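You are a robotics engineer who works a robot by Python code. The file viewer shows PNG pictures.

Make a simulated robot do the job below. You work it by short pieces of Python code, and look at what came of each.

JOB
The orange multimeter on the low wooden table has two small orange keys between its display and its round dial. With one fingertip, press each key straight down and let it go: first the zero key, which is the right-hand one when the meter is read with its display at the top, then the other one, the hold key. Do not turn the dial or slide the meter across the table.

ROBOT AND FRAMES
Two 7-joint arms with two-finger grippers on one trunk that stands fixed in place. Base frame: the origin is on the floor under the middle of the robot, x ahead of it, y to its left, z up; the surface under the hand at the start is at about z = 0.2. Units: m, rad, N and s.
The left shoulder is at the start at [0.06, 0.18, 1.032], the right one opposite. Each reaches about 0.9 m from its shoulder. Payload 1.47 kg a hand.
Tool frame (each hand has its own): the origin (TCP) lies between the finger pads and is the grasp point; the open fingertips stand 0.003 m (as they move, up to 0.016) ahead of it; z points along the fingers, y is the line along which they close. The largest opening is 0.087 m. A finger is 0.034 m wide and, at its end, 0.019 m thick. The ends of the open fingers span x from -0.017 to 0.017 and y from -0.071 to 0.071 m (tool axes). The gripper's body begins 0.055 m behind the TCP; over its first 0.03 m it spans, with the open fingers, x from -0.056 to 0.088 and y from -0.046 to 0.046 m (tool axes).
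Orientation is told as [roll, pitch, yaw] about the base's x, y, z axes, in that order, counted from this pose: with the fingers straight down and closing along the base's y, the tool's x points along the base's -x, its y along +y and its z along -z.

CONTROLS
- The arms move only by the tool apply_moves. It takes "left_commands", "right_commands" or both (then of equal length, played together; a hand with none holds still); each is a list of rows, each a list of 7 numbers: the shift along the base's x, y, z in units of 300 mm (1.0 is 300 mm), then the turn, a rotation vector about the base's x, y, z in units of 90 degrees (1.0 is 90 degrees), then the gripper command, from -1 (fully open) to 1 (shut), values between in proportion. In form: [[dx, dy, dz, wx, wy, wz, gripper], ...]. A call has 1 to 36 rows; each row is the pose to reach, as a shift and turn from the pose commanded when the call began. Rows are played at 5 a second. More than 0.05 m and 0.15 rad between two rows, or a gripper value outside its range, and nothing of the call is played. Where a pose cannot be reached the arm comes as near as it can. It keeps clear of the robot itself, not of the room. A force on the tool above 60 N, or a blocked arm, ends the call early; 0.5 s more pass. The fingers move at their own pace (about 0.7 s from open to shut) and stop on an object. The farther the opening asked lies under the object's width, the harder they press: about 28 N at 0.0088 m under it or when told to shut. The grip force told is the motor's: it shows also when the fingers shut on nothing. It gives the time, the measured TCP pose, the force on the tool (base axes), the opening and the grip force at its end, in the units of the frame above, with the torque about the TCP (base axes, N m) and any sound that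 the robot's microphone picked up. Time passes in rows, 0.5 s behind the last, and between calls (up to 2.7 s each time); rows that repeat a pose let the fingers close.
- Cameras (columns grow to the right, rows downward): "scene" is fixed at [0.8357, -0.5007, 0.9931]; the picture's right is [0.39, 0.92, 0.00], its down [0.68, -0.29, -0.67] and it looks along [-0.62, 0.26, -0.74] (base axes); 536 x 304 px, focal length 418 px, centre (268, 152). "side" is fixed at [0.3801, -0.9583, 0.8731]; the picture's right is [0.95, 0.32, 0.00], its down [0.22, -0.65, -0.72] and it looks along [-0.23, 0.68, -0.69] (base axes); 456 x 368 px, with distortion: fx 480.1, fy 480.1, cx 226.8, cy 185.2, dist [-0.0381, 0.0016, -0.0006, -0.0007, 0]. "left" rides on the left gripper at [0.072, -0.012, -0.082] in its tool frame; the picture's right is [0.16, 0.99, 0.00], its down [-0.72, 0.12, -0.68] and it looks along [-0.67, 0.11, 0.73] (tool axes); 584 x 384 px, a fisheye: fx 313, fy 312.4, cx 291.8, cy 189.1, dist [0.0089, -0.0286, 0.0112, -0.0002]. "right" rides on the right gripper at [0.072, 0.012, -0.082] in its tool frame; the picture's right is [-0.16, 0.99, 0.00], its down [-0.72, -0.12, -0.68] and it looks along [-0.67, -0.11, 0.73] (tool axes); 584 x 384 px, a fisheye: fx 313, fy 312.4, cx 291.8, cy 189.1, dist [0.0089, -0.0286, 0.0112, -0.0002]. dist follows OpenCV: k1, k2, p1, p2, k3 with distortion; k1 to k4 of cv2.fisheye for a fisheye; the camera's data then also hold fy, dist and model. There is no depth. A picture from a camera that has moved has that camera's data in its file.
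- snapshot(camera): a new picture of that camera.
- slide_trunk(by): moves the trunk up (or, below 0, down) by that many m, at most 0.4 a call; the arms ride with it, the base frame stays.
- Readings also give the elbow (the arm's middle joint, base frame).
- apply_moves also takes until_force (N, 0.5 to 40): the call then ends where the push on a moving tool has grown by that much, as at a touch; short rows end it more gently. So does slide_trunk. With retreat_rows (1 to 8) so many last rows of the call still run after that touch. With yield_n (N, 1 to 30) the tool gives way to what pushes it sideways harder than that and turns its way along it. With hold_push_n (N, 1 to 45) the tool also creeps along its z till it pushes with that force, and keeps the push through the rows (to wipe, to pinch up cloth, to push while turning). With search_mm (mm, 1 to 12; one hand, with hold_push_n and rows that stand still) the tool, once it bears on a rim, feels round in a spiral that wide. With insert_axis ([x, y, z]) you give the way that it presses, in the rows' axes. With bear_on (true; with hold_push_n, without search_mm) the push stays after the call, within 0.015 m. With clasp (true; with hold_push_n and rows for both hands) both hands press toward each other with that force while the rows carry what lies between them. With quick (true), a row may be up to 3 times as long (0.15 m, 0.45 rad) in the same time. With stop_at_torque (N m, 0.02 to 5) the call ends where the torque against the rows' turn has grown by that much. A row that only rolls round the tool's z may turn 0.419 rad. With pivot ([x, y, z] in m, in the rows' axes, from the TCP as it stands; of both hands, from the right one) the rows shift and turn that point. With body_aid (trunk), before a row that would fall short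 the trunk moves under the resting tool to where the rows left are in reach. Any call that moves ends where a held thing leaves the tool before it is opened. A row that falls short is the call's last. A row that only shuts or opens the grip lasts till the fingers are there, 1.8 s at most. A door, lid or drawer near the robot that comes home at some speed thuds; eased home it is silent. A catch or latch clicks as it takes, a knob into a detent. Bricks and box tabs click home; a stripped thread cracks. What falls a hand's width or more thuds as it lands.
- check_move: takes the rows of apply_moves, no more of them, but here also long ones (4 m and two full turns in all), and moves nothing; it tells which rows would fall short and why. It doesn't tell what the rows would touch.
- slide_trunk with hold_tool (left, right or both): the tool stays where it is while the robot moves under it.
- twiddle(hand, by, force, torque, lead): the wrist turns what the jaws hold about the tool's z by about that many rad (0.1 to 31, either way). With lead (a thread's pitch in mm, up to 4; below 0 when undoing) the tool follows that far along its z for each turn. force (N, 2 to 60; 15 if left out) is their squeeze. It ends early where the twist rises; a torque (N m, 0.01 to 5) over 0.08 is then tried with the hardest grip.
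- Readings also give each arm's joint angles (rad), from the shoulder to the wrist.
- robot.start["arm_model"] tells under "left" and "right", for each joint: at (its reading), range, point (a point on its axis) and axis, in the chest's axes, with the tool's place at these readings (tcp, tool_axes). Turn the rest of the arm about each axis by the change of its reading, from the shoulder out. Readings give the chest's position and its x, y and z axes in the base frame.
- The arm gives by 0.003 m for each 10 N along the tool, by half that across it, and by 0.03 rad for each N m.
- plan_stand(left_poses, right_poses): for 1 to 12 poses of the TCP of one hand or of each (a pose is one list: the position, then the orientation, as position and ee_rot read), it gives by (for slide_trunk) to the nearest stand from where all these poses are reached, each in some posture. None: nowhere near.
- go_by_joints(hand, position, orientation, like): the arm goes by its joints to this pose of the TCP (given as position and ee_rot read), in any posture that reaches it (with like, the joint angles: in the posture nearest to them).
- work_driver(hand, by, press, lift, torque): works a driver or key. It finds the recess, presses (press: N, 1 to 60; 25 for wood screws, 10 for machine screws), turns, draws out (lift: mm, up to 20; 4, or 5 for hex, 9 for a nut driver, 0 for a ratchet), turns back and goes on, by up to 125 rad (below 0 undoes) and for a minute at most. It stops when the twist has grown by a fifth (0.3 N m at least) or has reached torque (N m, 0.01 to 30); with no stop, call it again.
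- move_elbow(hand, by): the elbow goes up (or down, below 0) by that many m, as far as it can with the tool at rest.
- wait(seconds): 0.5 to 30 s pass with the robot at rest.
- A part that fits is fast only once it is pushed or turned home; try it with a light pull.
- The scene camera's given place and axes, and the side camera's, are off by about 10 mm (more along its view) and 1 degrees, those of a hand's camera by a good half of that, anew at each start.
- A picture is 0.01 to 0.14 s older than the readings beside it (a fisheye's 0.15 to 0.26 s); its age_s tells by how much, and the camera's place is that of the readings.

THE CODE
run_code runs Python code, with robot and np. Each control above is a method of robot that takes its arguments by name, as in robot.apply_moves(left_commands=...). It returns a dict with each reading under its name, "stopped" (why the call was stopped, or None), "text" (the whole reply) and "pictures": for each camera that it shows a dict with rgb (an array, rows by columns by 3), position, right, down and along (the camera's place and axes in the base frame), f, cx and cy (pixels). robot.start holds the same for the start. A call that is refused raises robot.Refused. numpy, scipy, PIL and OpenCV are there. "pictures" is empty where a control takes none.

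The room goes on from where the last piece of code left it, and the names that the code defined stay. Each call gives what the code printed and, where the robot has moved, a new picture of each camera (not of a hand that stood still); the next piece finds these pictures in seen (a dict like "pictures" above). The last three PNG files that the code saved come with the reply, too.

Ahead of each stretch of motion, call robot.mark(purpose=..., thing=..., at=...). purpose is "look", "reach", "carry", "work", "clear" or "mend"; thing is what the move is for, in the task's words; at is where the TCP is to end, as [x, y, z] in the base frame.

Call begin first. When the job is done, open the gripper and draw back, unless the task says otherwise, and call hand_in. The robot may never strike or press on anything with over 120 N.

Request:
begin()

```text
The code runs in /workdir/runs/start0.
t: 0.0
left_position: [0.4652, -0.0157, 0.53]
left_ee_rot: [0.0, 0.001, 0.002]
left_wrist_force: [-0.1, 0.0, 0.4]
left_ft_torque: [-0.04, 0.04, -0.01]
left_gripper_width: 0.0868
left_gripper_force: 0.1
left_joint angles: [-0.473, 1.574, -0.312, 1.585, -0.007, 0.14, 0.457]
left_elbow: [0.3891, 0.0238, 1.049]
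right_position: [0.186, -0.5616, 0.4972]
right_ee_rot: [0.0, 0.0, -0.001]
right_wrist_force: [-0.8, -0.4, -0.3]
right_ft_torque: [-0.01, 0.01, -0.01]
right_gripper_width: 0.0866
right_gripper_force: 0.1
right_joint angles: [0.972, 1.222, -0.45, 1.66, -1.449, -0.257, 0.419]
right_elbow: [0.2452, -0.4948, 1.0126]
trunk travel left (down, up): [-0.032, 0.198]
chest position: [0.0301, -0.0007, 1.032]
chest axes: [[1.0, 0.0, 0.0], [0.0, 1.0, 0.0], [0.0, 0.0, 1.0]]
at 0 s; pictures: scene, right, left, side
```

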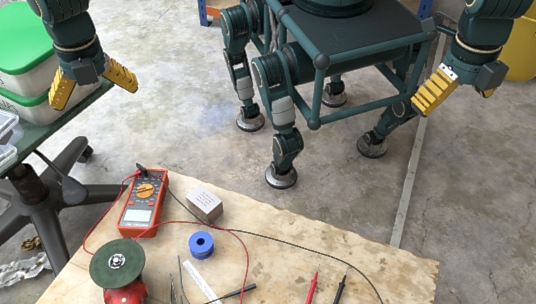

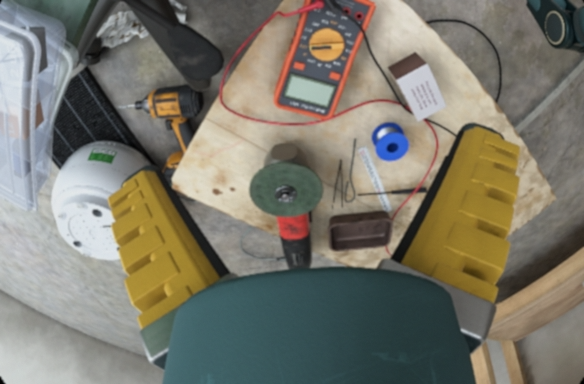

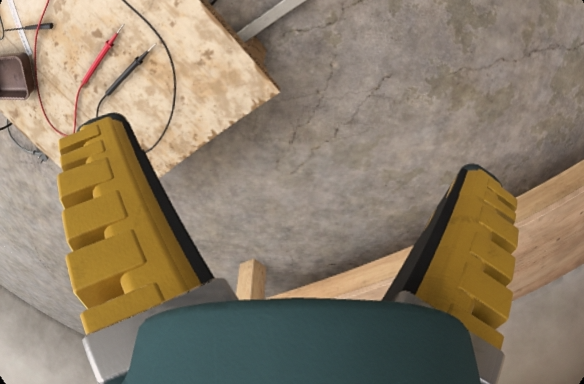

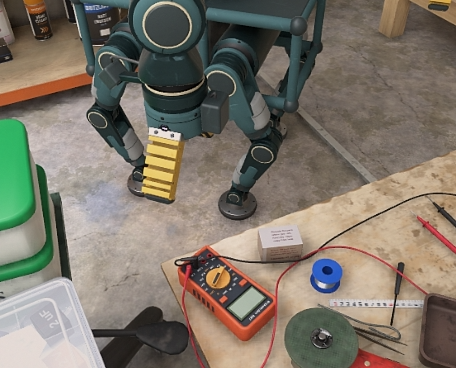

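```python
from PIL import Image
import cv2
S=robot.start
print(S.keys())
for k,p in S['pictures'].items():
    print(k,{a:b for a,b in p.items() if a!='rgb'})
def crop(p,box,s,name):
    im=Image.fromarray(p['rgb']).crop(box)
    im=im.resize((im.width*s,im.height*s),Image.BICUBIC); im.save(name)
P=S['pictures']
crop(P['scene'],(100,150,200,250),9,'a.png')
crop(P['side'],(170,240,290,350),8,'b.png')
crop(P['right'],(260,0,390,130),7,'c.png')
print(S['arm_model'])
```

```text
dict_keys(['stopped', 'text', 't', 'left_position', 'left_ee_rot', 'left_wrist_force', 'left_ft_torque', 'left_gripper_width', 'left_gripper_force', 'left_joint angles', 'left_elbow', 'right_position', 'right_ee_rot', 'right_wrist_force', 'right_ft_torque', 'right_gripper_width', 'right_gripper_force', 'right_joint angles', 'right_elbow', 'trunk travel left (down, up)', 'chest position', 'chest axes', 'pictures', 'arm_model'])
scene {'position': array([ 0.8357, -0.5007,  0.9931]), 'right': array([0.3905, 0.9206, 0.    ]), 'down': array([ 0.6816, -0.2891, -0.6722]), 'along': array([-0.6188,  0.2625, -0.7404]), 'f': 417.6, 'cx': 268.0, 'cy': 152.0, 'age_s': 0.075}
right {'position': array([ 0.1142, -0.5497,  0.5802]), 'right': array([1.578e-01, 9.874e-01, 4.000e-04]), 'down': array([ 0.7247, -0.1161,  0.6792]), 'along': array([ 0.6708, -0.1069, -0.7339]), 'f': 313.0, 'cx': 291.8, 'cy': 189.1, 'fy': 312.4, 'dist': array([ 0.0089, -0.0286,  0.0112, -0.0002]), 'model': 'fisheye', 'age_s': 0.239}
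left {'position': array([ 0.3924, -0.0285,  0.6126]), 'right': array([-0.1586,  0.9873, -0.0012]), 'down': array([0.7236, 0.1172, 0.6802]), 'along': array([ 0.6717,  0.107 , -0.733 ]), 'f': 313.0, 'cx': 291.8, 'cy': 189.1, 'fy': 312.4, 'dist': array([ 0.0089, -0.0286,  0.0112, -0.0002]), 'model': 'fisheye', 'age_s': 0.193}
side {'position': array([ 0.3801, -0.9583,  0.8731]), 'right': array([0.9459, 0.3245, 0.    ]), 'down': array([ 0.2241, -0.6534, -0.7231]), 'along': array([-0.2346,  0.6839, -0.6908]), 'f': 480.1, 'cx': 226.8, 'cy': 185.2, 'fy': 480.1, 'dist': array([-0.0381,  0.0016, -0.0006, -0.0007,  0.    ]), 'model': 'radial', 'age_s': 0.097}
{'left': {'at': [-0.47333, 1.57481, -0.31276, 1.58406, -0.00785, 0.13998, 0.45763], 'range': [[-2.25147, 2.25147], [-1.46608, 2.05949], [-2.56563, 2.56563], [0.03491, 2.56563], [-2.86234, 2.86234], [-2.00713, 2.00713], [-3.00197, 3.00197]], 'point': [[0.03, 0.1229, -0.1556], [0.03, 0.1797, 0.0], [0.1272, 0.1328, 0.0167], [0.3591, 0.0208, 0.0185], [0.406, -0.002, -0.0828], [0.4346, -0.0161, -0.309], [0.4346, -0.0161, -0.379]], 'axis': [[0.0, 0.3429, 0.9394], [0.4558, 0.8361, -0.3052], [-0.8901, 0.4296, -0.1525], [0.4348, 0.9005, -0.0011], [-0.1251, 0.0616, 0.9902], [0.4418, 0.8971, 0.0], [0.0, 0.0, 1.0]], 'slides': [False, False, False, False, False, False, False], 'tcp': [0.4346, -0.0161, -0.5014], 'tool_axes': [[-1.0, 0.0, 0.0], [0.0, 1.0, 0.0], [0.0, 0.0, -1.0]]}, 'right': {'at': [0.97197, 1.22173, -0.45047, 1.65998, -1.44827, -0.25726, 0.41818], 'range': [[-2.25147, 2.25147], [-1.46608, 2.05949], [-2.56563, 2.56563], [0.03491, 2.56563], [-2.86234, 2.86234], [-2.00713, 2.00713], [-3.00197, 3.00197]], 'point': [[0.03, -0.1229, -0.1556], [0.03, -0.1797, 0.0], [0.0878, -0.2721, 0.006], [0.2158, -0.4945, -0.0162], [0.21, -0.5379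, -0.1213], [0.1569, -0.5615, -0.3423], [0.1569, -0.5615, -0.4123]], 'axis': [[0.0, 0.3429, -0.9394], [0.826, 0.5295, 0.1933], [0.5297, -0.8464, 0.0551], [0.8275, 0.5014, -0.2525], [-0.2325, -0.1033, -0.9671], [-0.4061, 0.9139, 0.0], [0.0, 0.0, -1.0]], 'slides': [False, False, False, False, False, False, False], 'tcp': [0.1569, -0.5614, -0.5347], 'tool_axes': [[-1.0, 0.0, 0.0], [0.0, 1.0, 0.0], [0.0, 0.0, -1.0]]}}
at 0 s; pictures: a.png, b.png, c.png
```

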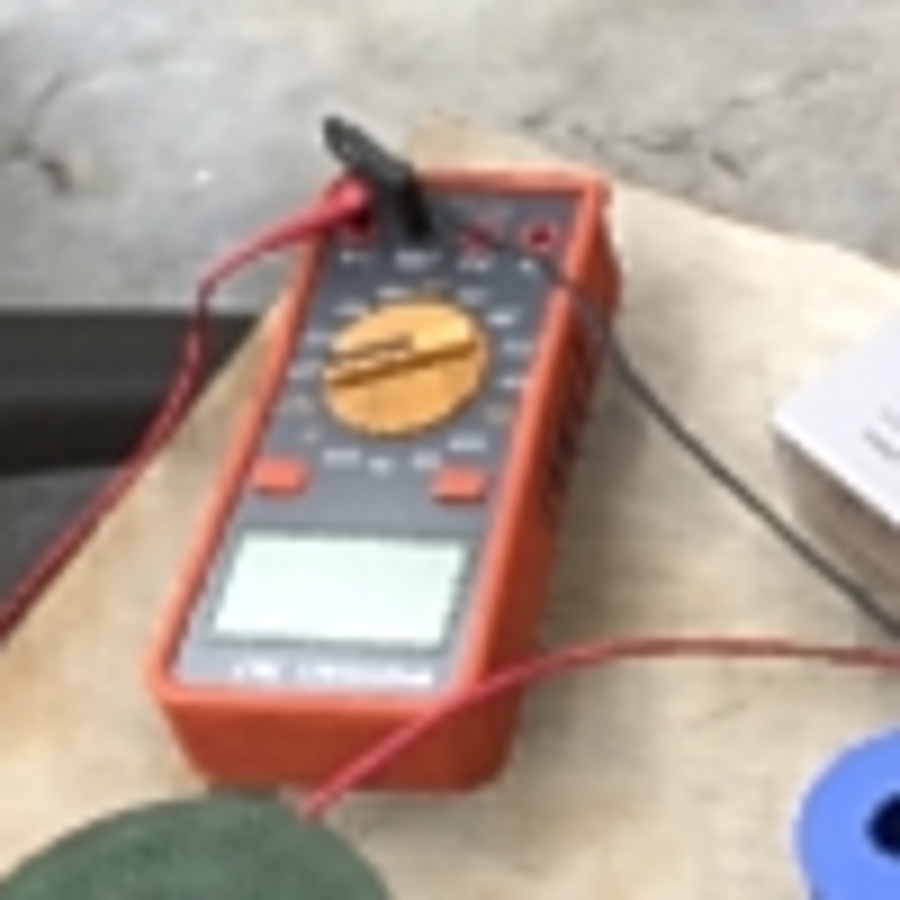

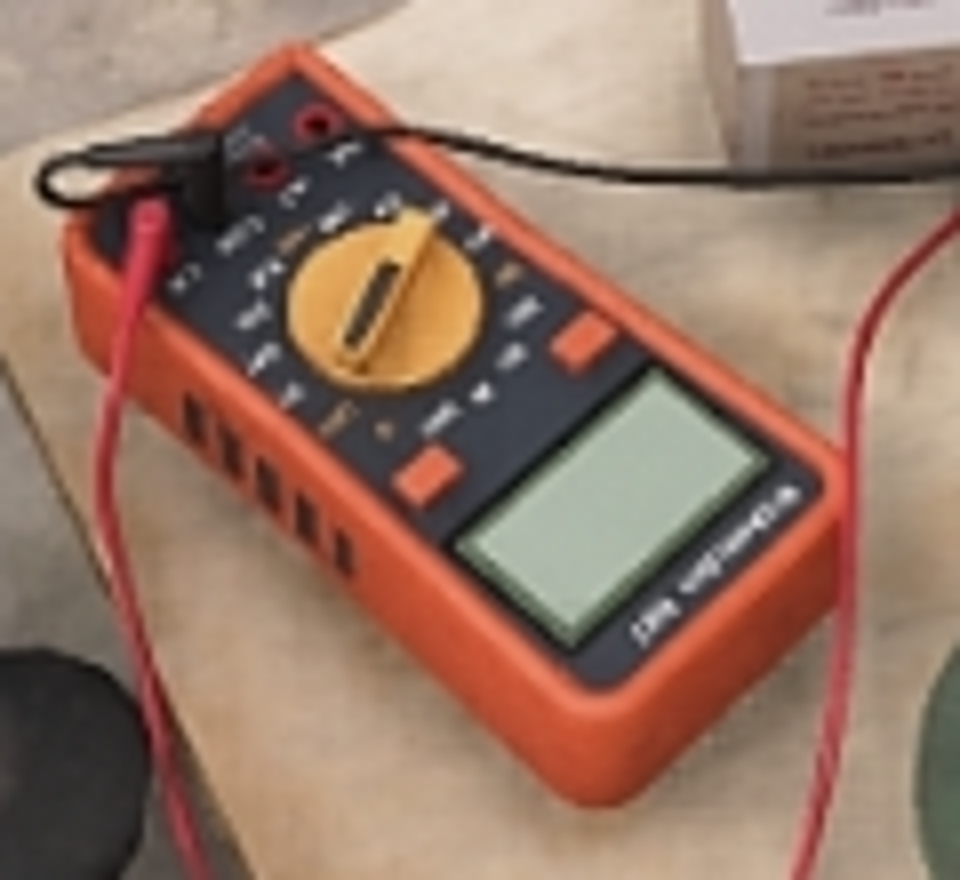

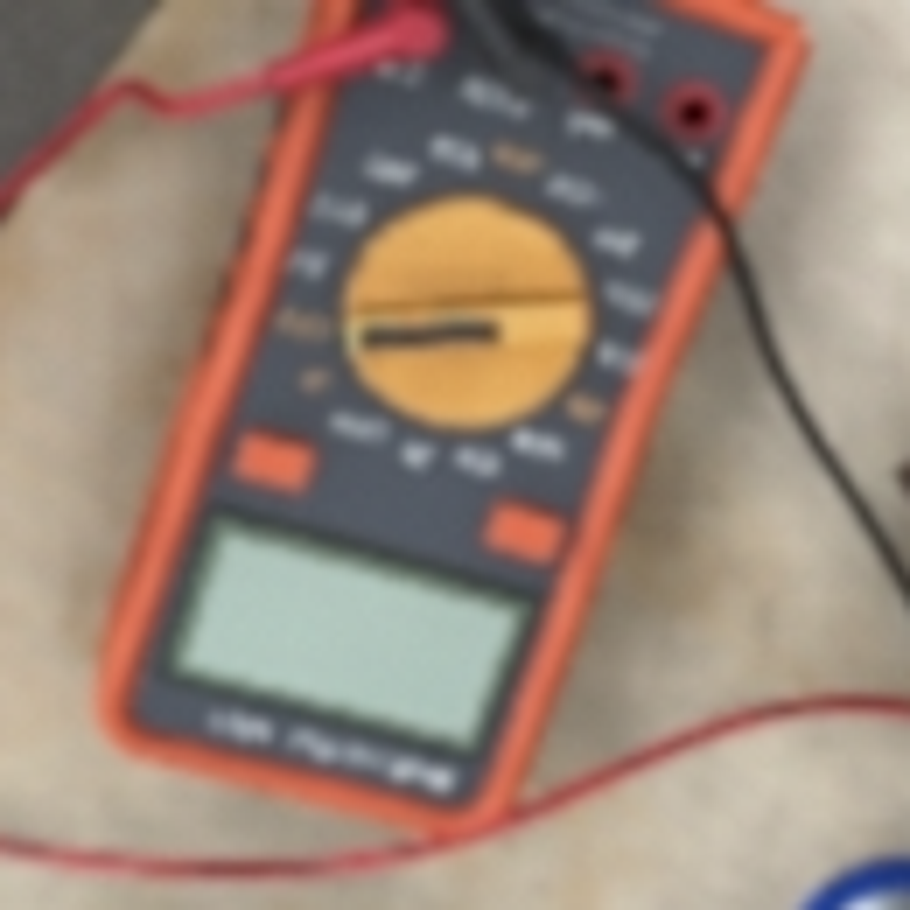

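```python
def ray(p,u,v):
    m=p.get('model')
    K=np.array([[p['f'],0,p['cx']],[0,p.get('fy',p['f']),p['cy']],[0,0,1.]])
    pt=np.array([[[u,v]]],float)
    if m=='fisheye': x,y=cv2.fisheye.undistortPoints(pt,K,np.array(p['dist'],float))[0,0]
    elif m=='radial': x,y=cv2.undistortPoints(pt,K,np.array(p['dist'],float))[0,0]
    else: x,y=(u-p['cx'])/p['f'],(v-p['cy'])/p['f']
    d=x*np.array(p['right'])+y*np.array(p['down'])+np.array(p['along'])
    return np.array(p['position']),d/np.linalg.norm(d)
def proj(p,X):
    X=np.atleast_2d(X)-np.array(p['position'])
    c=np.stack([X@p['right'],X@p['down'],X@p['along']],1)
    K=np.array([[p['f'],0,p['cx']],[0,p.get('fy',p['f']),p['cy']],[0,0,1.]])
    m=p.get('model')
    if m=='fisheye': return cv2.fisheye.projectPoints(c[:,None,:],np.zeros(3),np.zeros(3),K,np.array(p['dist'],float))[0][:,0]
    return cv2.projectPoints(c,np.zeros(3),np.zeros(3),K,np.array(p['dist'],float) if m else None)[0][:,0]
def tri(rs):
    A=np.zeros((3,3));b=np.zeros(3)
    for o,d in rs:
        M=np.eye(3)-np.outer(d,d);A+=M;b+=M@o
    X=np.linalg.solve(A,b)
    return X,[round(float(np.linalg.norm(np.cross(X-o,d))),4) for o,d in rs]
def onz(r,z):
    o,d=r; return o+d*(z-o[2])/d[2]
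np.set_printoptions(precision=4,suppress=True)
sc=lambda x,y:(100+x/9-.5,150+y/9-.5)
sd=lambda x,y:(170+x/8-.5,240+y/8-.5)
rt=lambda x,y:(260+x/7-.5,y/7-.5)
F={'zero':((279,474),(427,474),(274,462)),'hold':((461,483),(584,340),(524,532)),
'dial':((405,366),(385,303),(467,315)),
'd1':((247,535),(464,545),(222,528)),'d2':((467,545),(655,372),(527,604)),'d3':((445,643),(765,460),(474,745)),'d4':((213,632),(570,642),(177,667)),
'jack':((540,236),(317,122),(692,112))}
for n,(a,b,c) in F.items():
    rs=[ray(P['scene'],*sc(*a)),ray(P['side'],*sd(*b)),ray(P['right'],*rt(*c))]
    print(n,*tri(rs),'|',tri(rs[:2])[0],tri(rs[1:])[0],tri(rs[::2])[0])
```

```text
zero [ 0.2368 -0.5676  0.2444] [0.0063, 0.0075, 0.0061] | [ 0.2385 -0.572   0.2486] [ 0.2405 -0.5635  0.2295] [ 0.2346 -0.565   0.2515]
hold [ 0.2554 -0.5283  0.2435] [0.0058, 0.0075, 0.0053] | [ 0.2573 -0.5324  0.2473] [ 0.2595 -0.5233  0.2289] [ 0.2527 -0.5263  0.2498]
dial [ 0.2161 -0.5334  0.2449] [0.0057, 0.0073, 0.0052] | [ 0.2177 -0.5373  0.248 ] [ 0.219  -0.5287  0.2299] [ 0.2142 -0.5314  0.252 ]
d1 [ 0.2483 -0.578   0.2406] [0.0061, 0.0071, 0.0063] | [ 0.2498 -0.5826  0.2447] [ 0.252  -0.5743  0.2266] [ 0.2463 -0.5754  0.2473]
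d2 [ 0.2705 -0.5296  0.2402] [0.0057, 0.0069, 0.0062] | [ 0.273  -0.5345  0.2452] [ 0.2747 -0.5238  0.2257] [ 0.2677 -0.5279  0.2456]
d3 [ 0.2962 -0.541   0.2397] [0.0059, 0.0075, 0.0061] | [ 0.2981 -0.5457  0.2442] [ 0.3014 -0.5361  0.2255] [ 0.2931 -0.5389  0.2455]
d4 [ 0.273  -0.5903  0.2398] [0.0068, 0.0077, 0.0069] | [ 0.2745 -0.5952  0.2446] [ 0.2777 -0.5867  0.2251] [ 0.2703 -0.5873  0.2467]
jack [ 0.1869 -0.4943  0.2435] [0.0056, 0.0074, 0.004] | [ 0.1882 -0.4973  0.2454] [ 0.189  -0.4887  0.2277] [ 0.1854 -0.4928  0.2507]
at 0 s; pictures: none, as the robot has not moved
```

```python
crop(P['scene'],(35,30,155,125),8,'a.png')
crop(P['side'],(120,90,240,215),8,'b.png')
crop(P['scene'],(400,30,520,125),8,'c.png')
```

```text
at 0 s; pictures: a.png, b.png, c.png
```

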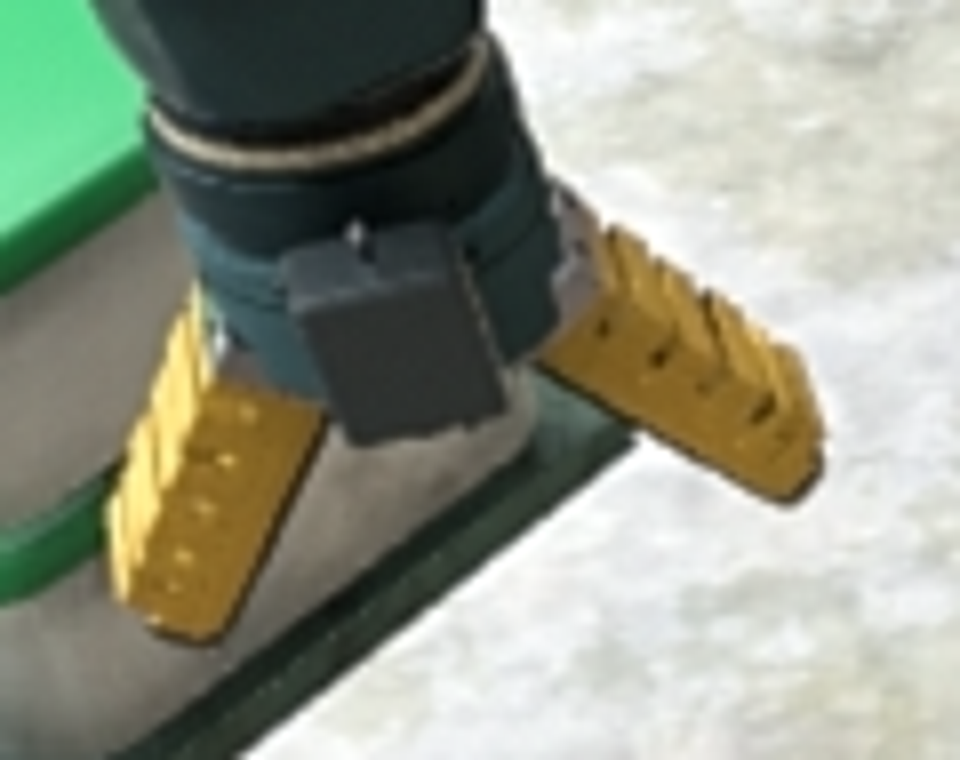

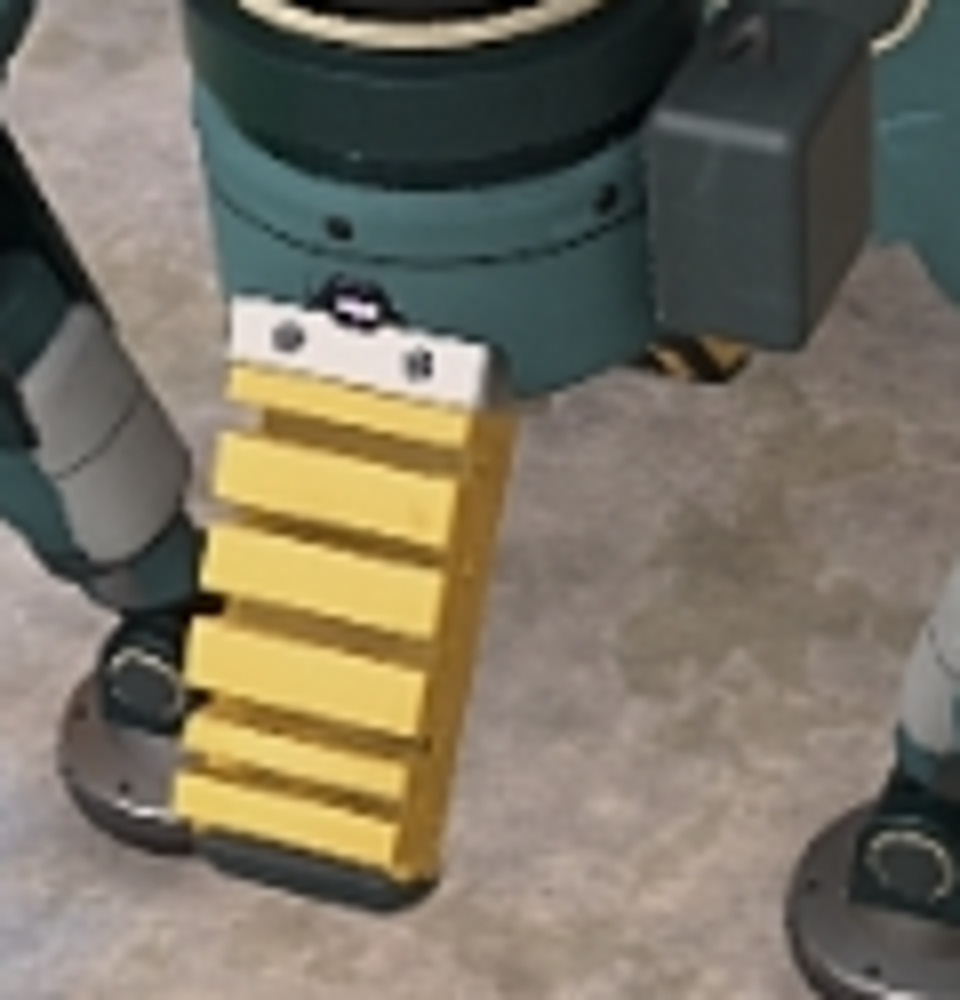

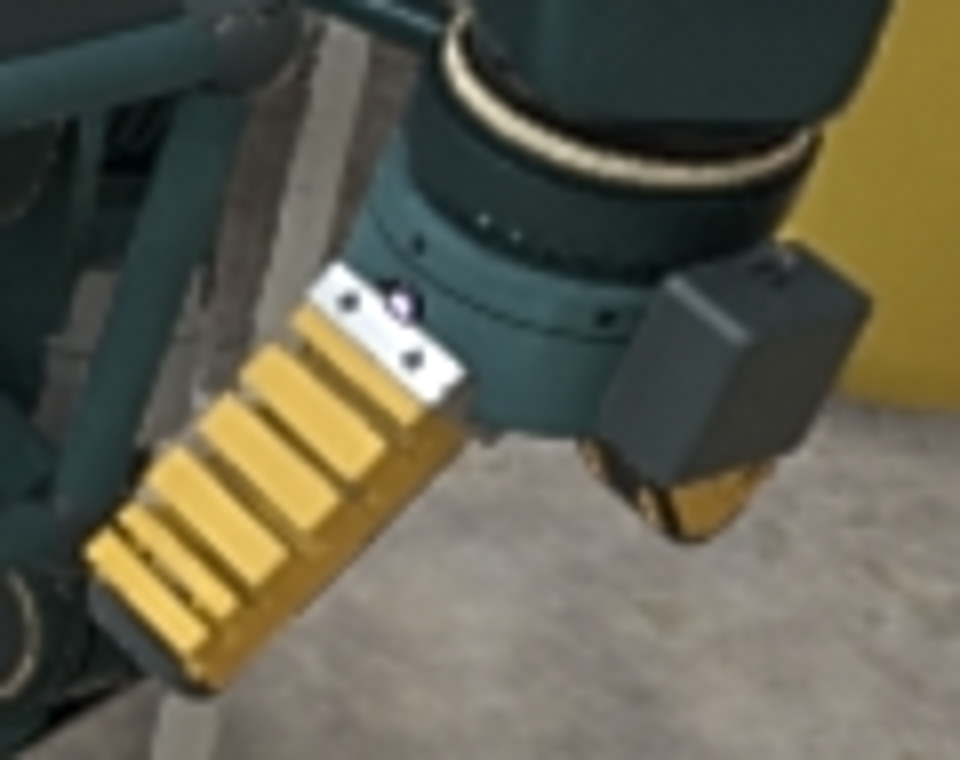

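```python
crop(P['left'],(40,95,240,345),4,'a.png')
crop(P['left'],(380,145,540,345),5,'b.png')
crop(P['right'],(0,0,584,384),2,'c.png')
```

```text
at 0 s; pictures: a.png, b.png, c.png
```

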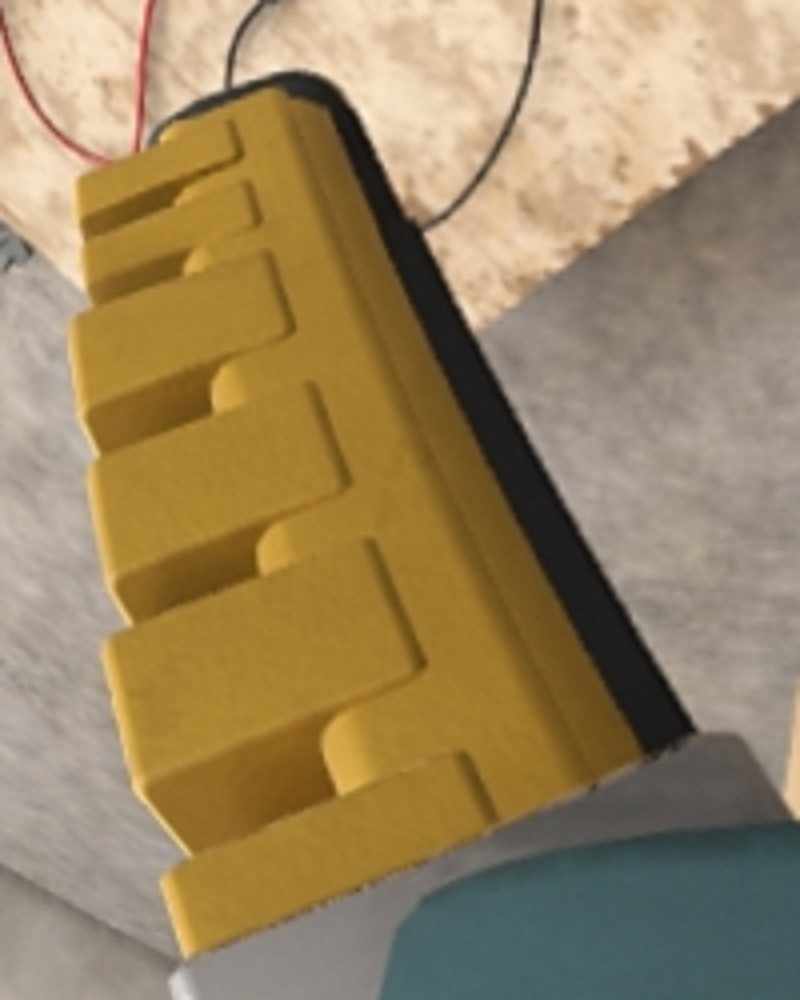

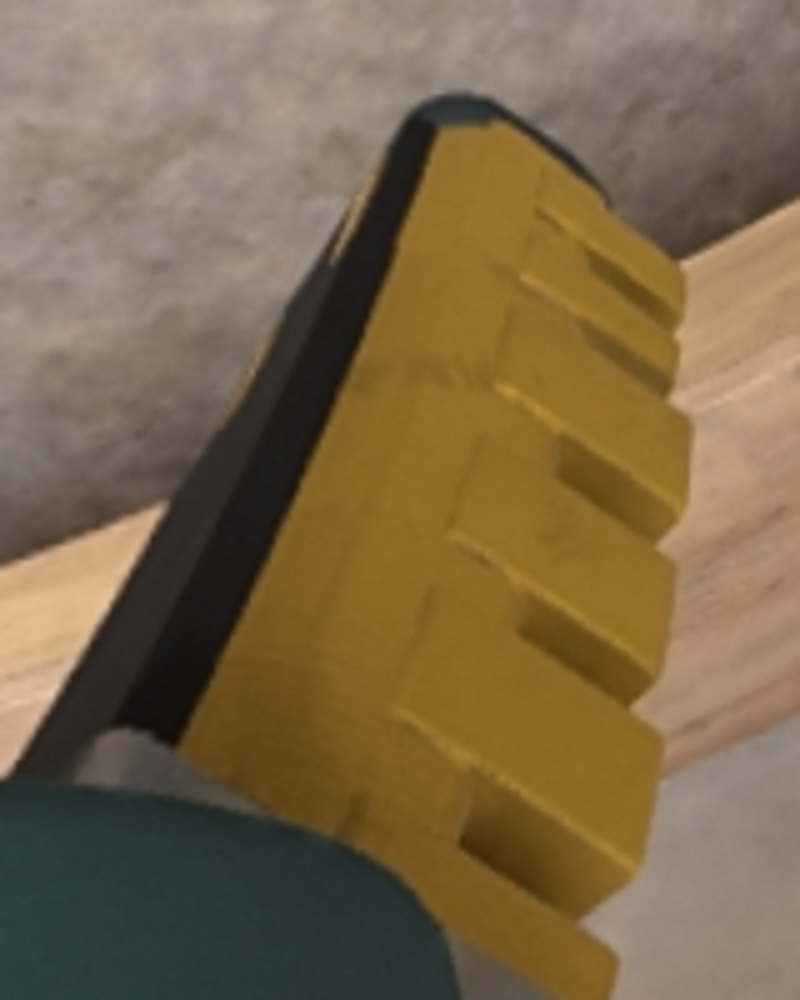

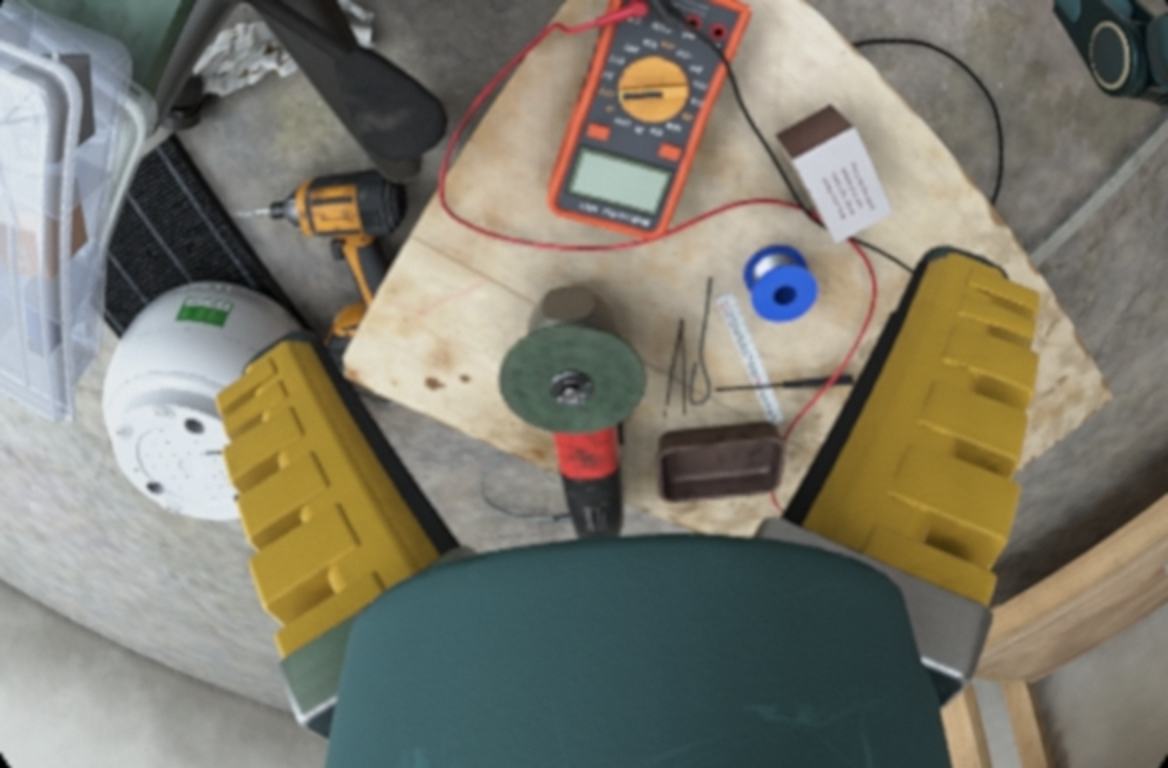

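```python
def gridcrop(p,box,s,name,step=10,pts=None,gain=1.0,gamma=1.0):
    from PIL import ImageDraw
    a=np.clip(255*gain*(p['rgb']/255.)**gamma,0,255).astype(np.uint8)
    im=Image.fromarray(a).crop(box)
    im=im.resize((im.width*s,im.height*s),Image.BICUBIC)
    d=ImageDraw.Draw(im)
    for x in range((box[0]//step+1)*step,box[2],step):
        X=(x-box[0]+.5)*s; d.line([X,0,X,8],fill='cyan'); d.text((X+2,8),str(x),fill='cyan')
    for y in range((box[1]//step+1)*step,box[3],step):
        Y=(y-box[1]+.5)*s; d.line([0,Y,8,Y],fill='cyan'); d.text((10,Y-5),str(y),fill='cyan')
    if pts is not None:
        for u,v in pts:
            X=(u-box[0]+.5)*s;Y=(v-box[1]+.5)*s
            d.ellipse([X-3,Y-3,X+3,Y+3],outline='magenta',fill='magenta')
    im.save(name)
gridcrop(P['right'],(385,110,535,320),5,'a.png')
gridcrop(P['right'],(95,150,245,360),5,'b.png')
def cam_tool(p,pos,rot):
    R=Rtool(rot); q=dict(p)
    q['position']=R.T@(np.array(p['position'])-np.array(pos))
    for k in('right','down','along'): q[k]=R.T@np.array(p[k])
    return q
from scipy.spatial.transform import Rotation as Ro
R0=np.diag([-1.,1,-1])
def Rtool(rot): return Ro.from_euler('xyz',rot).as_matrix()@R0
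CR=cam_tool(P['right'],S['right_position'],S['right_ee_rot'])
CL=cam_tool(P['left'],S['left_position'],S['left_ee_rot'])
def onx(r,x):
    o,d=r; return o+d*(x-o[0])/d[0]
print(CR['position'],CL['position'])
for uv in[(470,124),(519,146),(148,168),(108,197)]: print('R',uv,onx(ray(CR,*uv),0.017))
for uv in[(113,113),(59,139),(470,164),(516,197)]: print('L',uv,onx(ray(CL,*uv),0.017))
```

```text
[ 0.0718  0.0118 -0.083 ] [ 0.0729 -0.0127 -0.0825]
R (470, 124) [ 0.017   0.0634 -0.0012]
R (519, 146) [ 0.017   0.0755 -0.0153]
R (148, 168) [ 0.017  -0.0477 -0.0035]
R (108, 197) [ 0.017  -0.0597 -0.0163]
L (113, 113) [ 0.017  -0.069   0.0075]
L (59, 139) [ 0.017  -0.0824 -0.0104]
L (470, 164) [0.017  0.0677 0.0052]
L (516, 197) [ 0.017   0.0846 -0.0112]
at 0 s; pictures: a.png, b.png
```

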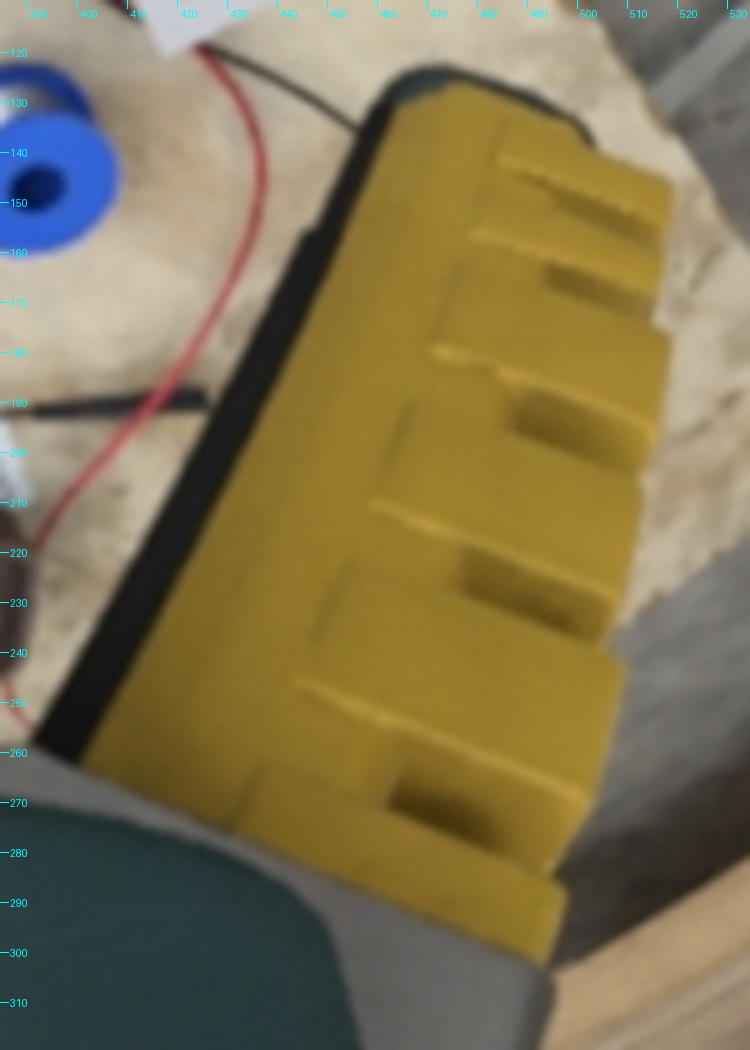

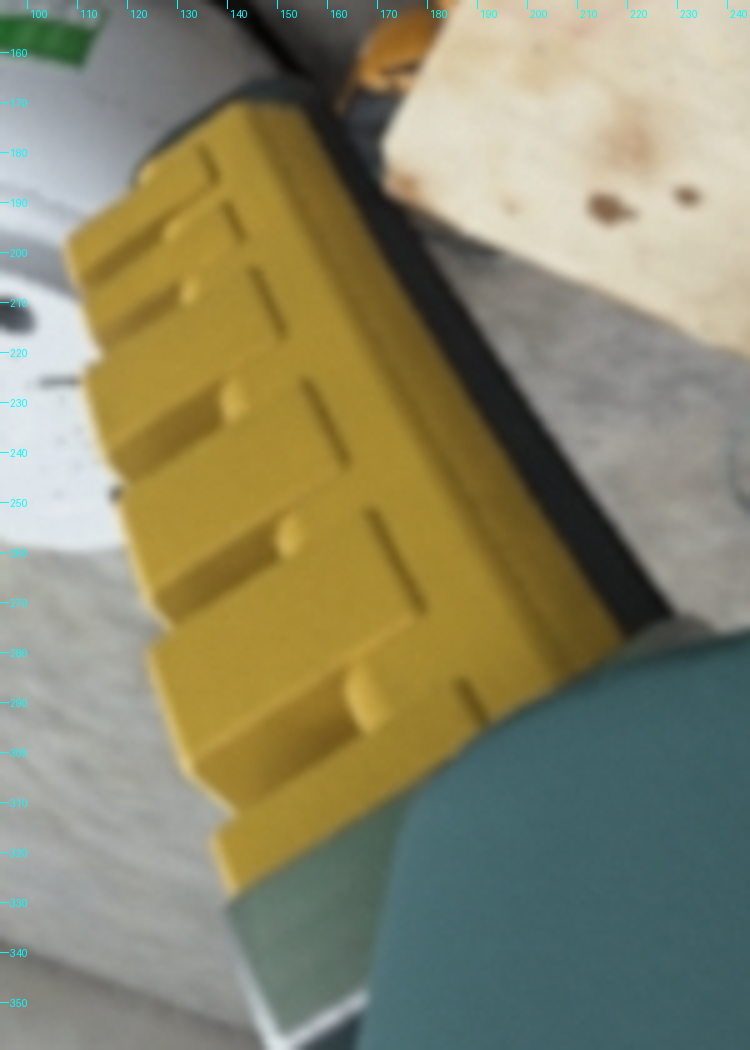

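```python
from scipy.optimize import least_squares
Rp=[(519,146),(518.5,177.5),(513,206),(510,242),(502,269),(498,287.5),(484,141),(479,156),(471,179.5),(459,210),(444,246)]
Rm=[(107.5,197.5),(111,224),(117.5,249),(124,280),(132,303),(137,317),(137.5,186),(142.5,198.5),(151,218),(163.5,243),(178.5,272)]
Lm=[(58.75,139),(57.3,174),(61.5,210.3),(65.5,254.5),(74,291.3),(80,312.8),(99.5,134.5),(104,150),(112.3,177.8),(126,216),(144.3,261.3)]
Lp=[(516,197.5),(518,228.5),(515,257.5),(512.5,292),(507,318.5),(503.3,336),(487.3,186.5),(484,199.5),(479,221.5),(470,251.5),(458.7,286.7)]
def pert(c,e):
    q=dict(c);R=Ro.from_rotvec(e[3:6]).as_matrix()
    q['position']=np.array(c['position'])+e[:3]
    for k in('right','down','along'): q[k]=R@np.array(c[k])
    return q
def fingres(eR,eL,yz):
    Xp=np.c_[np.full(len(yz),.017),yz]; Xm=Xp*[1,-1,1]
    a,b=pert(CR,eR),pert(CL,eL)
    return np.r_[(proj(a,Xp)-Rp).ravel(),(proj(a,Xm)-Rm).ravel(),(proj(b,Xp)-Lp).ravel(),(proj(b,Xm)-Lm).ravel()]
def f(x):
    yz=x[12:].reshape(-1,2)
    return np.r_[fingres(x[:6],x[6:12],yz)/.7,x[:3]/.005,x[3:6]/.008,x[6:9]/.005,x[9:12]/.008,(yz[0,0]-.071)/.0005]
yz0=np.array([onx(ray(CR,*uv),.017)[1:] for uv in Rp])
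r=least_squares(f,np.r_[np.zeros(12),yz0.ravel()],x_scale=1e-3)
print(r.x[:6],r.x[6:12],np.std(r.fun[:88])*.7); YZ=r.x[12:].reshape(-1,2);print(YZ)
eR0=r.x[:6];eL0=r.x[6:12]
c=pert(CR,eR0)
for uv,x in[((470,123),.012),((470,123),.015),((458,133),.015),((391,257),.015),((503,137),.013),((477,126),.0163)]: print(uv,onx(ray(c,*uv),x))
# red lead
pts=[]
for uv in[(278,14),(250,42),(235,60),(223,82),(222,100),(240,116),(290,124)]:
    for z in(.205,.225,.245,.265):
        pts.append(onz(ray(P['right'],*uv),z))
pts=np.array(pts)
z0=onz(ray(P['right'],*rt(274,462)),.244)
gridcrop(P['scene'],(65,150,200,275),7,'a.png',pts=proj(P['scene'],pts)+np.array(sc(279,474))-proj(P['scene'],z0))
print(pts[2::4]-z0)
```

```text
[ 0.0022 -0.005  -0.0048  0.0081  0.0037  0.0141] [-0.0081  0.0006  0.0048  0.0041 -0.0048 -0.0045] 0.35817820241397685
[[ 0.071  -0.0172]
 [ 0.0622 -0.0312]
 [ 0.0544 -0.0416]
 [ 0.0477 -0.052 ]
 [ 0.0426 -0.0587]
 [ 0.0398 -0.0625]
 [ 0.0586 -0.0135]
 [ 0.0534 -0.0203]
 [ 0.0462 -0.0298]
 [ 0.0384 -0.0401]
 [ 0.0311 -0.0497]]
(470, 123) [0.012  0.0635 0.0054]
(470, 123) [0.015  0.0607 0.0009]
(458, 133) [ 0.015   0.0532 -0.0046]
(391, 257) [ 0.015   0.0188 -0.0491]
(503, 137) [ 0.013   0.0718 -0.0066]
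(477, 126) [ 0.0163  0.0614 -0.0032]
[[-0.0628 -0.0121  0.001 ]
 [-0.0371 -0.0474  0.001 ]
 [-0.0197 -0.0684  0.001 ]
 [ 0.004  -0.0889  0.001 ]
 [ 0.0267 -0.0965  0.001 ]
 [ 0.0525 -0.0805  0.001 ]
 [ 0.0745 -0.0219  0.001 ]]
at 0 s; pictures: a.png
```

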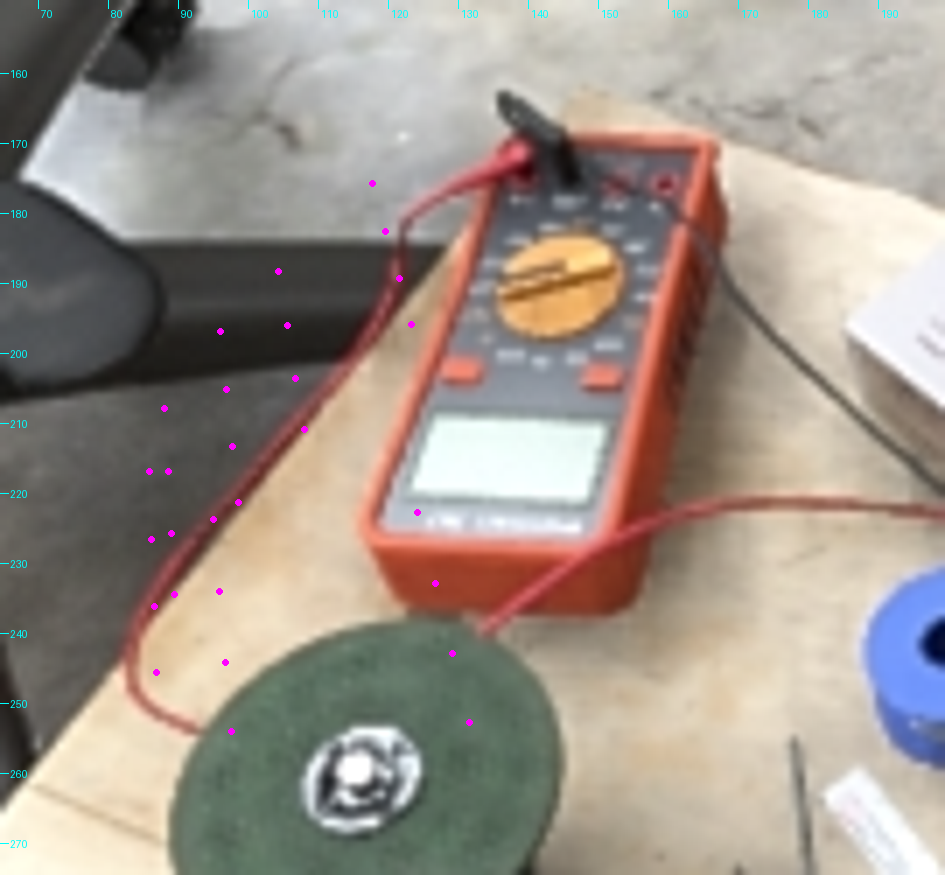

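```python
zs=np.arange(.3,.71,.05)
ptsA=np.array([onz(ray(P['side'],70,280),z) for z in zs])
ptsB=np.array([onz(ray(P['scene'],113,85),z) for z in zs])
print(ptsA);print(ptsB)
gridcrop(P['scene'],(0,0,200,304),4,'a.png',pts=proj(P['scene'],ptsA),step=20)
gridcrop(P['side'],(0,100,240,368),4,'b.png',pts=proj(P['side'],ptsB),step=20)
gridcrop(P['right'],(0,0,200,250),4,'c.png',pts=proj(P['right'],ptsA),step=20)
print('grinder',tri([ray(P['scene'],116,261),ray(P['side'],321,336),ray(P['right'],285,193)]))
```

```text
[[ 0.0363 -0.6509  0.3   ]
 [ 0.0663 -0.6777  0.35  ]
 [ 0.0963 -0.7045  0.4   ]
 [ 0.1263 -0.7313  0.45  ]
 [ 0.1563 -0.7582  0.5   ]
 [ 0.1863 -0.785   0.55  ]
 [ 0.2163 -0.8118  0.6   ]
 [ 0.2463 -0.8386  0.65  ]
 [ 0.2763 -0.8654  0.7   ]]
[[-0.121  -0.5367  0.3   ]
 [-0.052  -0.5341  0.35  ]
 [ 0.0171 -0.5315  0.4   ]
 [ 0.0861 -0.5289  0.45  ]
 [ 0.1551 -0.5263  0.5   ]
 [ 0.2241 -0.5237  0.55  ]
 [ 0.2931 -0.5211  0.6   ]
 [ 0.3621 -0.5185  0.65  ]
 [ 0.4311 -0.5159  0.7   ]]
grinder (array([ 0.3908, -0.6097,  0.286 ]), [0.0066, 0.0047, 0.0072])
at 0 s; pictures: a.png, b.png, c.png
```

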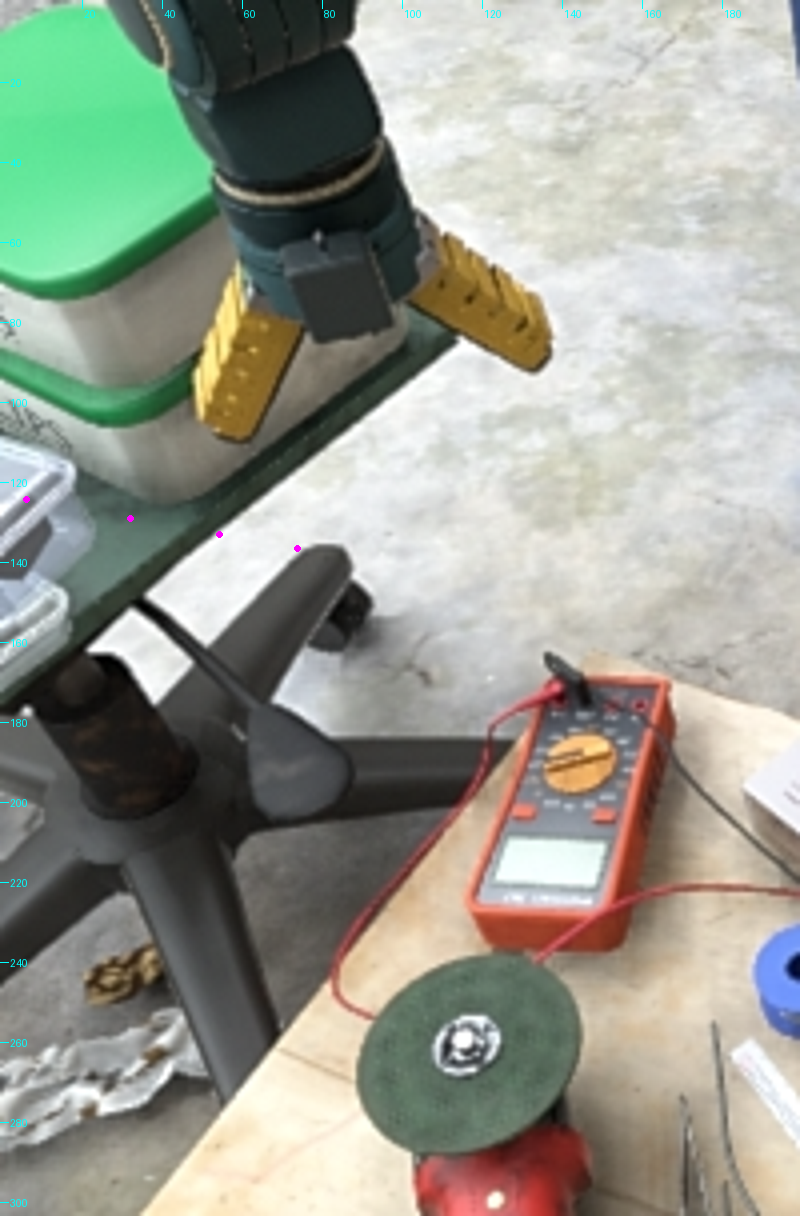

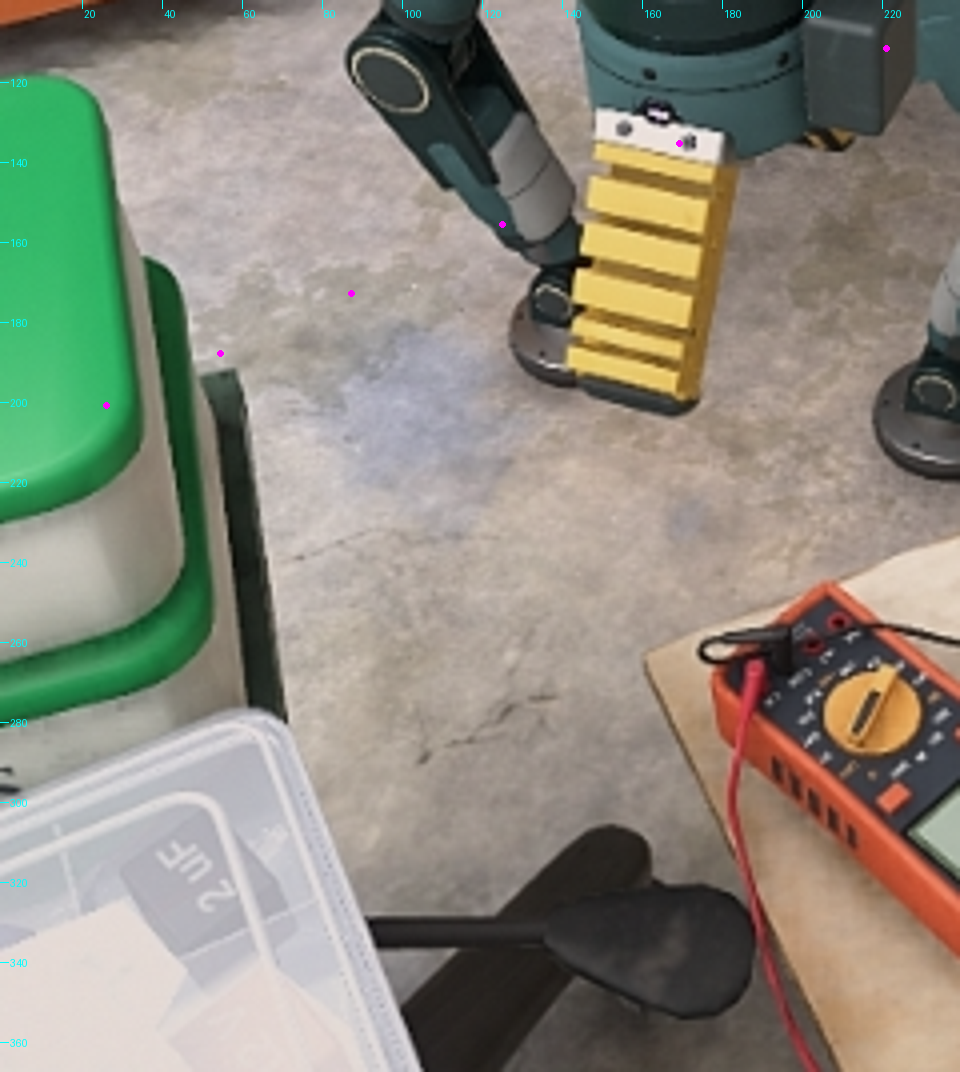

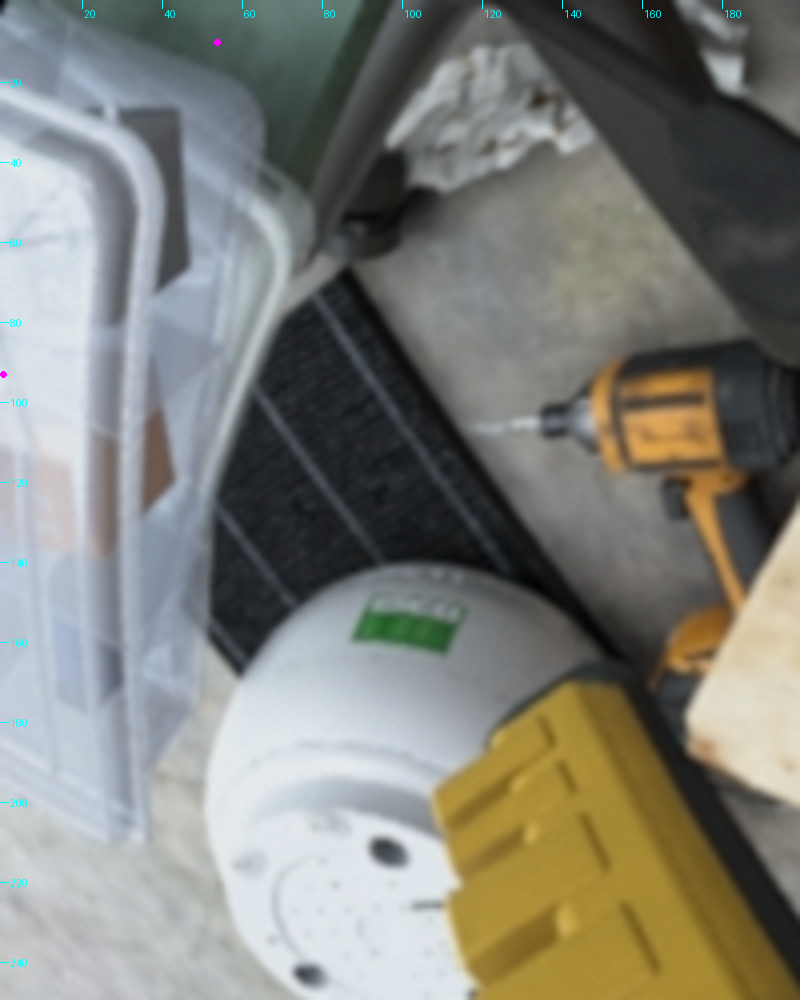

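```python
print('paddle',tri([ray(P['scene'],74,190),ray(P['side'],165,337)]))
print('box top',tri([ray(P['scene'],204,199),ray(P['side'],281,236),ray(P['right'],421,92)]))
print('spool',tri([ray(P['scene'],201,241),ray(P['side'],327,270),ray(P['right'],392,147)]))
print('red plug',tri([ray(P['scene'],*sc(352,197)),ray(P['side'],*sd(150,212)),ray(P['right'],*rt(420,30))]))
print('black plug end',tri([ray(P['scene'],*sc(335,125)),ray(P['side'],*sd(70,157))]))
print('table corner',tri([ray(P['scene'],147,163),ray(P['side'],161,264)]))
print('ridge',tri([ray(P['scene'],*sc(411,341)),ray(P['side'],*sd(393,265)),ray(P['right'],*rt(497,331))]))
for uv in[(396,81),(427,64),(445,106),(418,121)]: print(onz(ray(P['right'],*uv),.245))
```

```text
paddle (array([ 0.1908, -0.6738,  0.2834]), [0.0078, 0.0078])
box top (array([ 0.2887, -0.4193,  0.2435]), [0.0047, 0.0068, 0.0031])
spool (array([ 0.3777, -0.4536,  0.2301]), [0.0045, 0.0065, 0.0048])
red plug (array([ 0.1673, -0.5349,  0.2559]), [0.006, 0.0075, 0.0046])
black plug end (array([ 0.1514, -0.537 ,  0.2671]), [0.0063, 0.0063])
table corner (array([ 0.1057, -0.5163,  0.2095]), [0.0068, 0.0068])
ridge (array([ 0.2166, -0.53  ,  0.2537]), [0.0059, 0.0076, 0.0054])
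[ 0.2688 -0.4504  0.245 ]
[ 0.249  -0.4115  0.245 ]
[ 0.3083 -0.3821  0.245 ]
[ 0.3279 -0.4189  0.245 ]
at 0 s; pictures: none, as the robot has not moved
```

```python
TIP=np.array([0.013,-0.0615,0.003])
ROT=np.radians([15,-11,-25]); RT=Rtool(ROT)
Kz=np.array([0.2368,-0.5676,0.244]);Kh=np.array([0.2554,-0.5283,0.244])
p0=np.array(S['right_position']);Rs=Rtool(S['right_ee_rot'])
hov=Kz+[0,0,0.055]-RT@TIP
rv=Ro.from_matrix(RT@Rs.T).as_rotvec()
def row(d,w=(0,0,0),g=-1): return list(np.array(d)/.3)+list(np.array(w)/(np.pi/2))+[g]
n=9
ss=[(1-np.cos(np.pi*(i+1)/n))/2 for i in range(n)]
rows=[row((hov-p0)*s,rv*s) for s in ss]
print(hov,hov+RT@(TIP*[1,-1,1]),hov+RT@[.088,-.046,-.055]-[0,0,.055])
print(robot.check_move(right_commands=rows+[row(hov-p0-[0,0,.065],rv),row(hov-p0+Kh-Kz-[0,0,.065],rv)])['text'])
```

```text
[ 0.2699 -0.5183  0.3199] [ 0.2815 -0.4574  0.3302] [ 0.1597 -0.5317  0.2886]
right hand would fall short: row 10 (row 10: joint 2 at its end (1 is at the shoulder); short by 0.018 m and 0.0 rad; another posture of the arm reaches the last pose; with body_aid the robot looks for a place from which the rows are in reach)
at 0 s; pictures: scene, side
```

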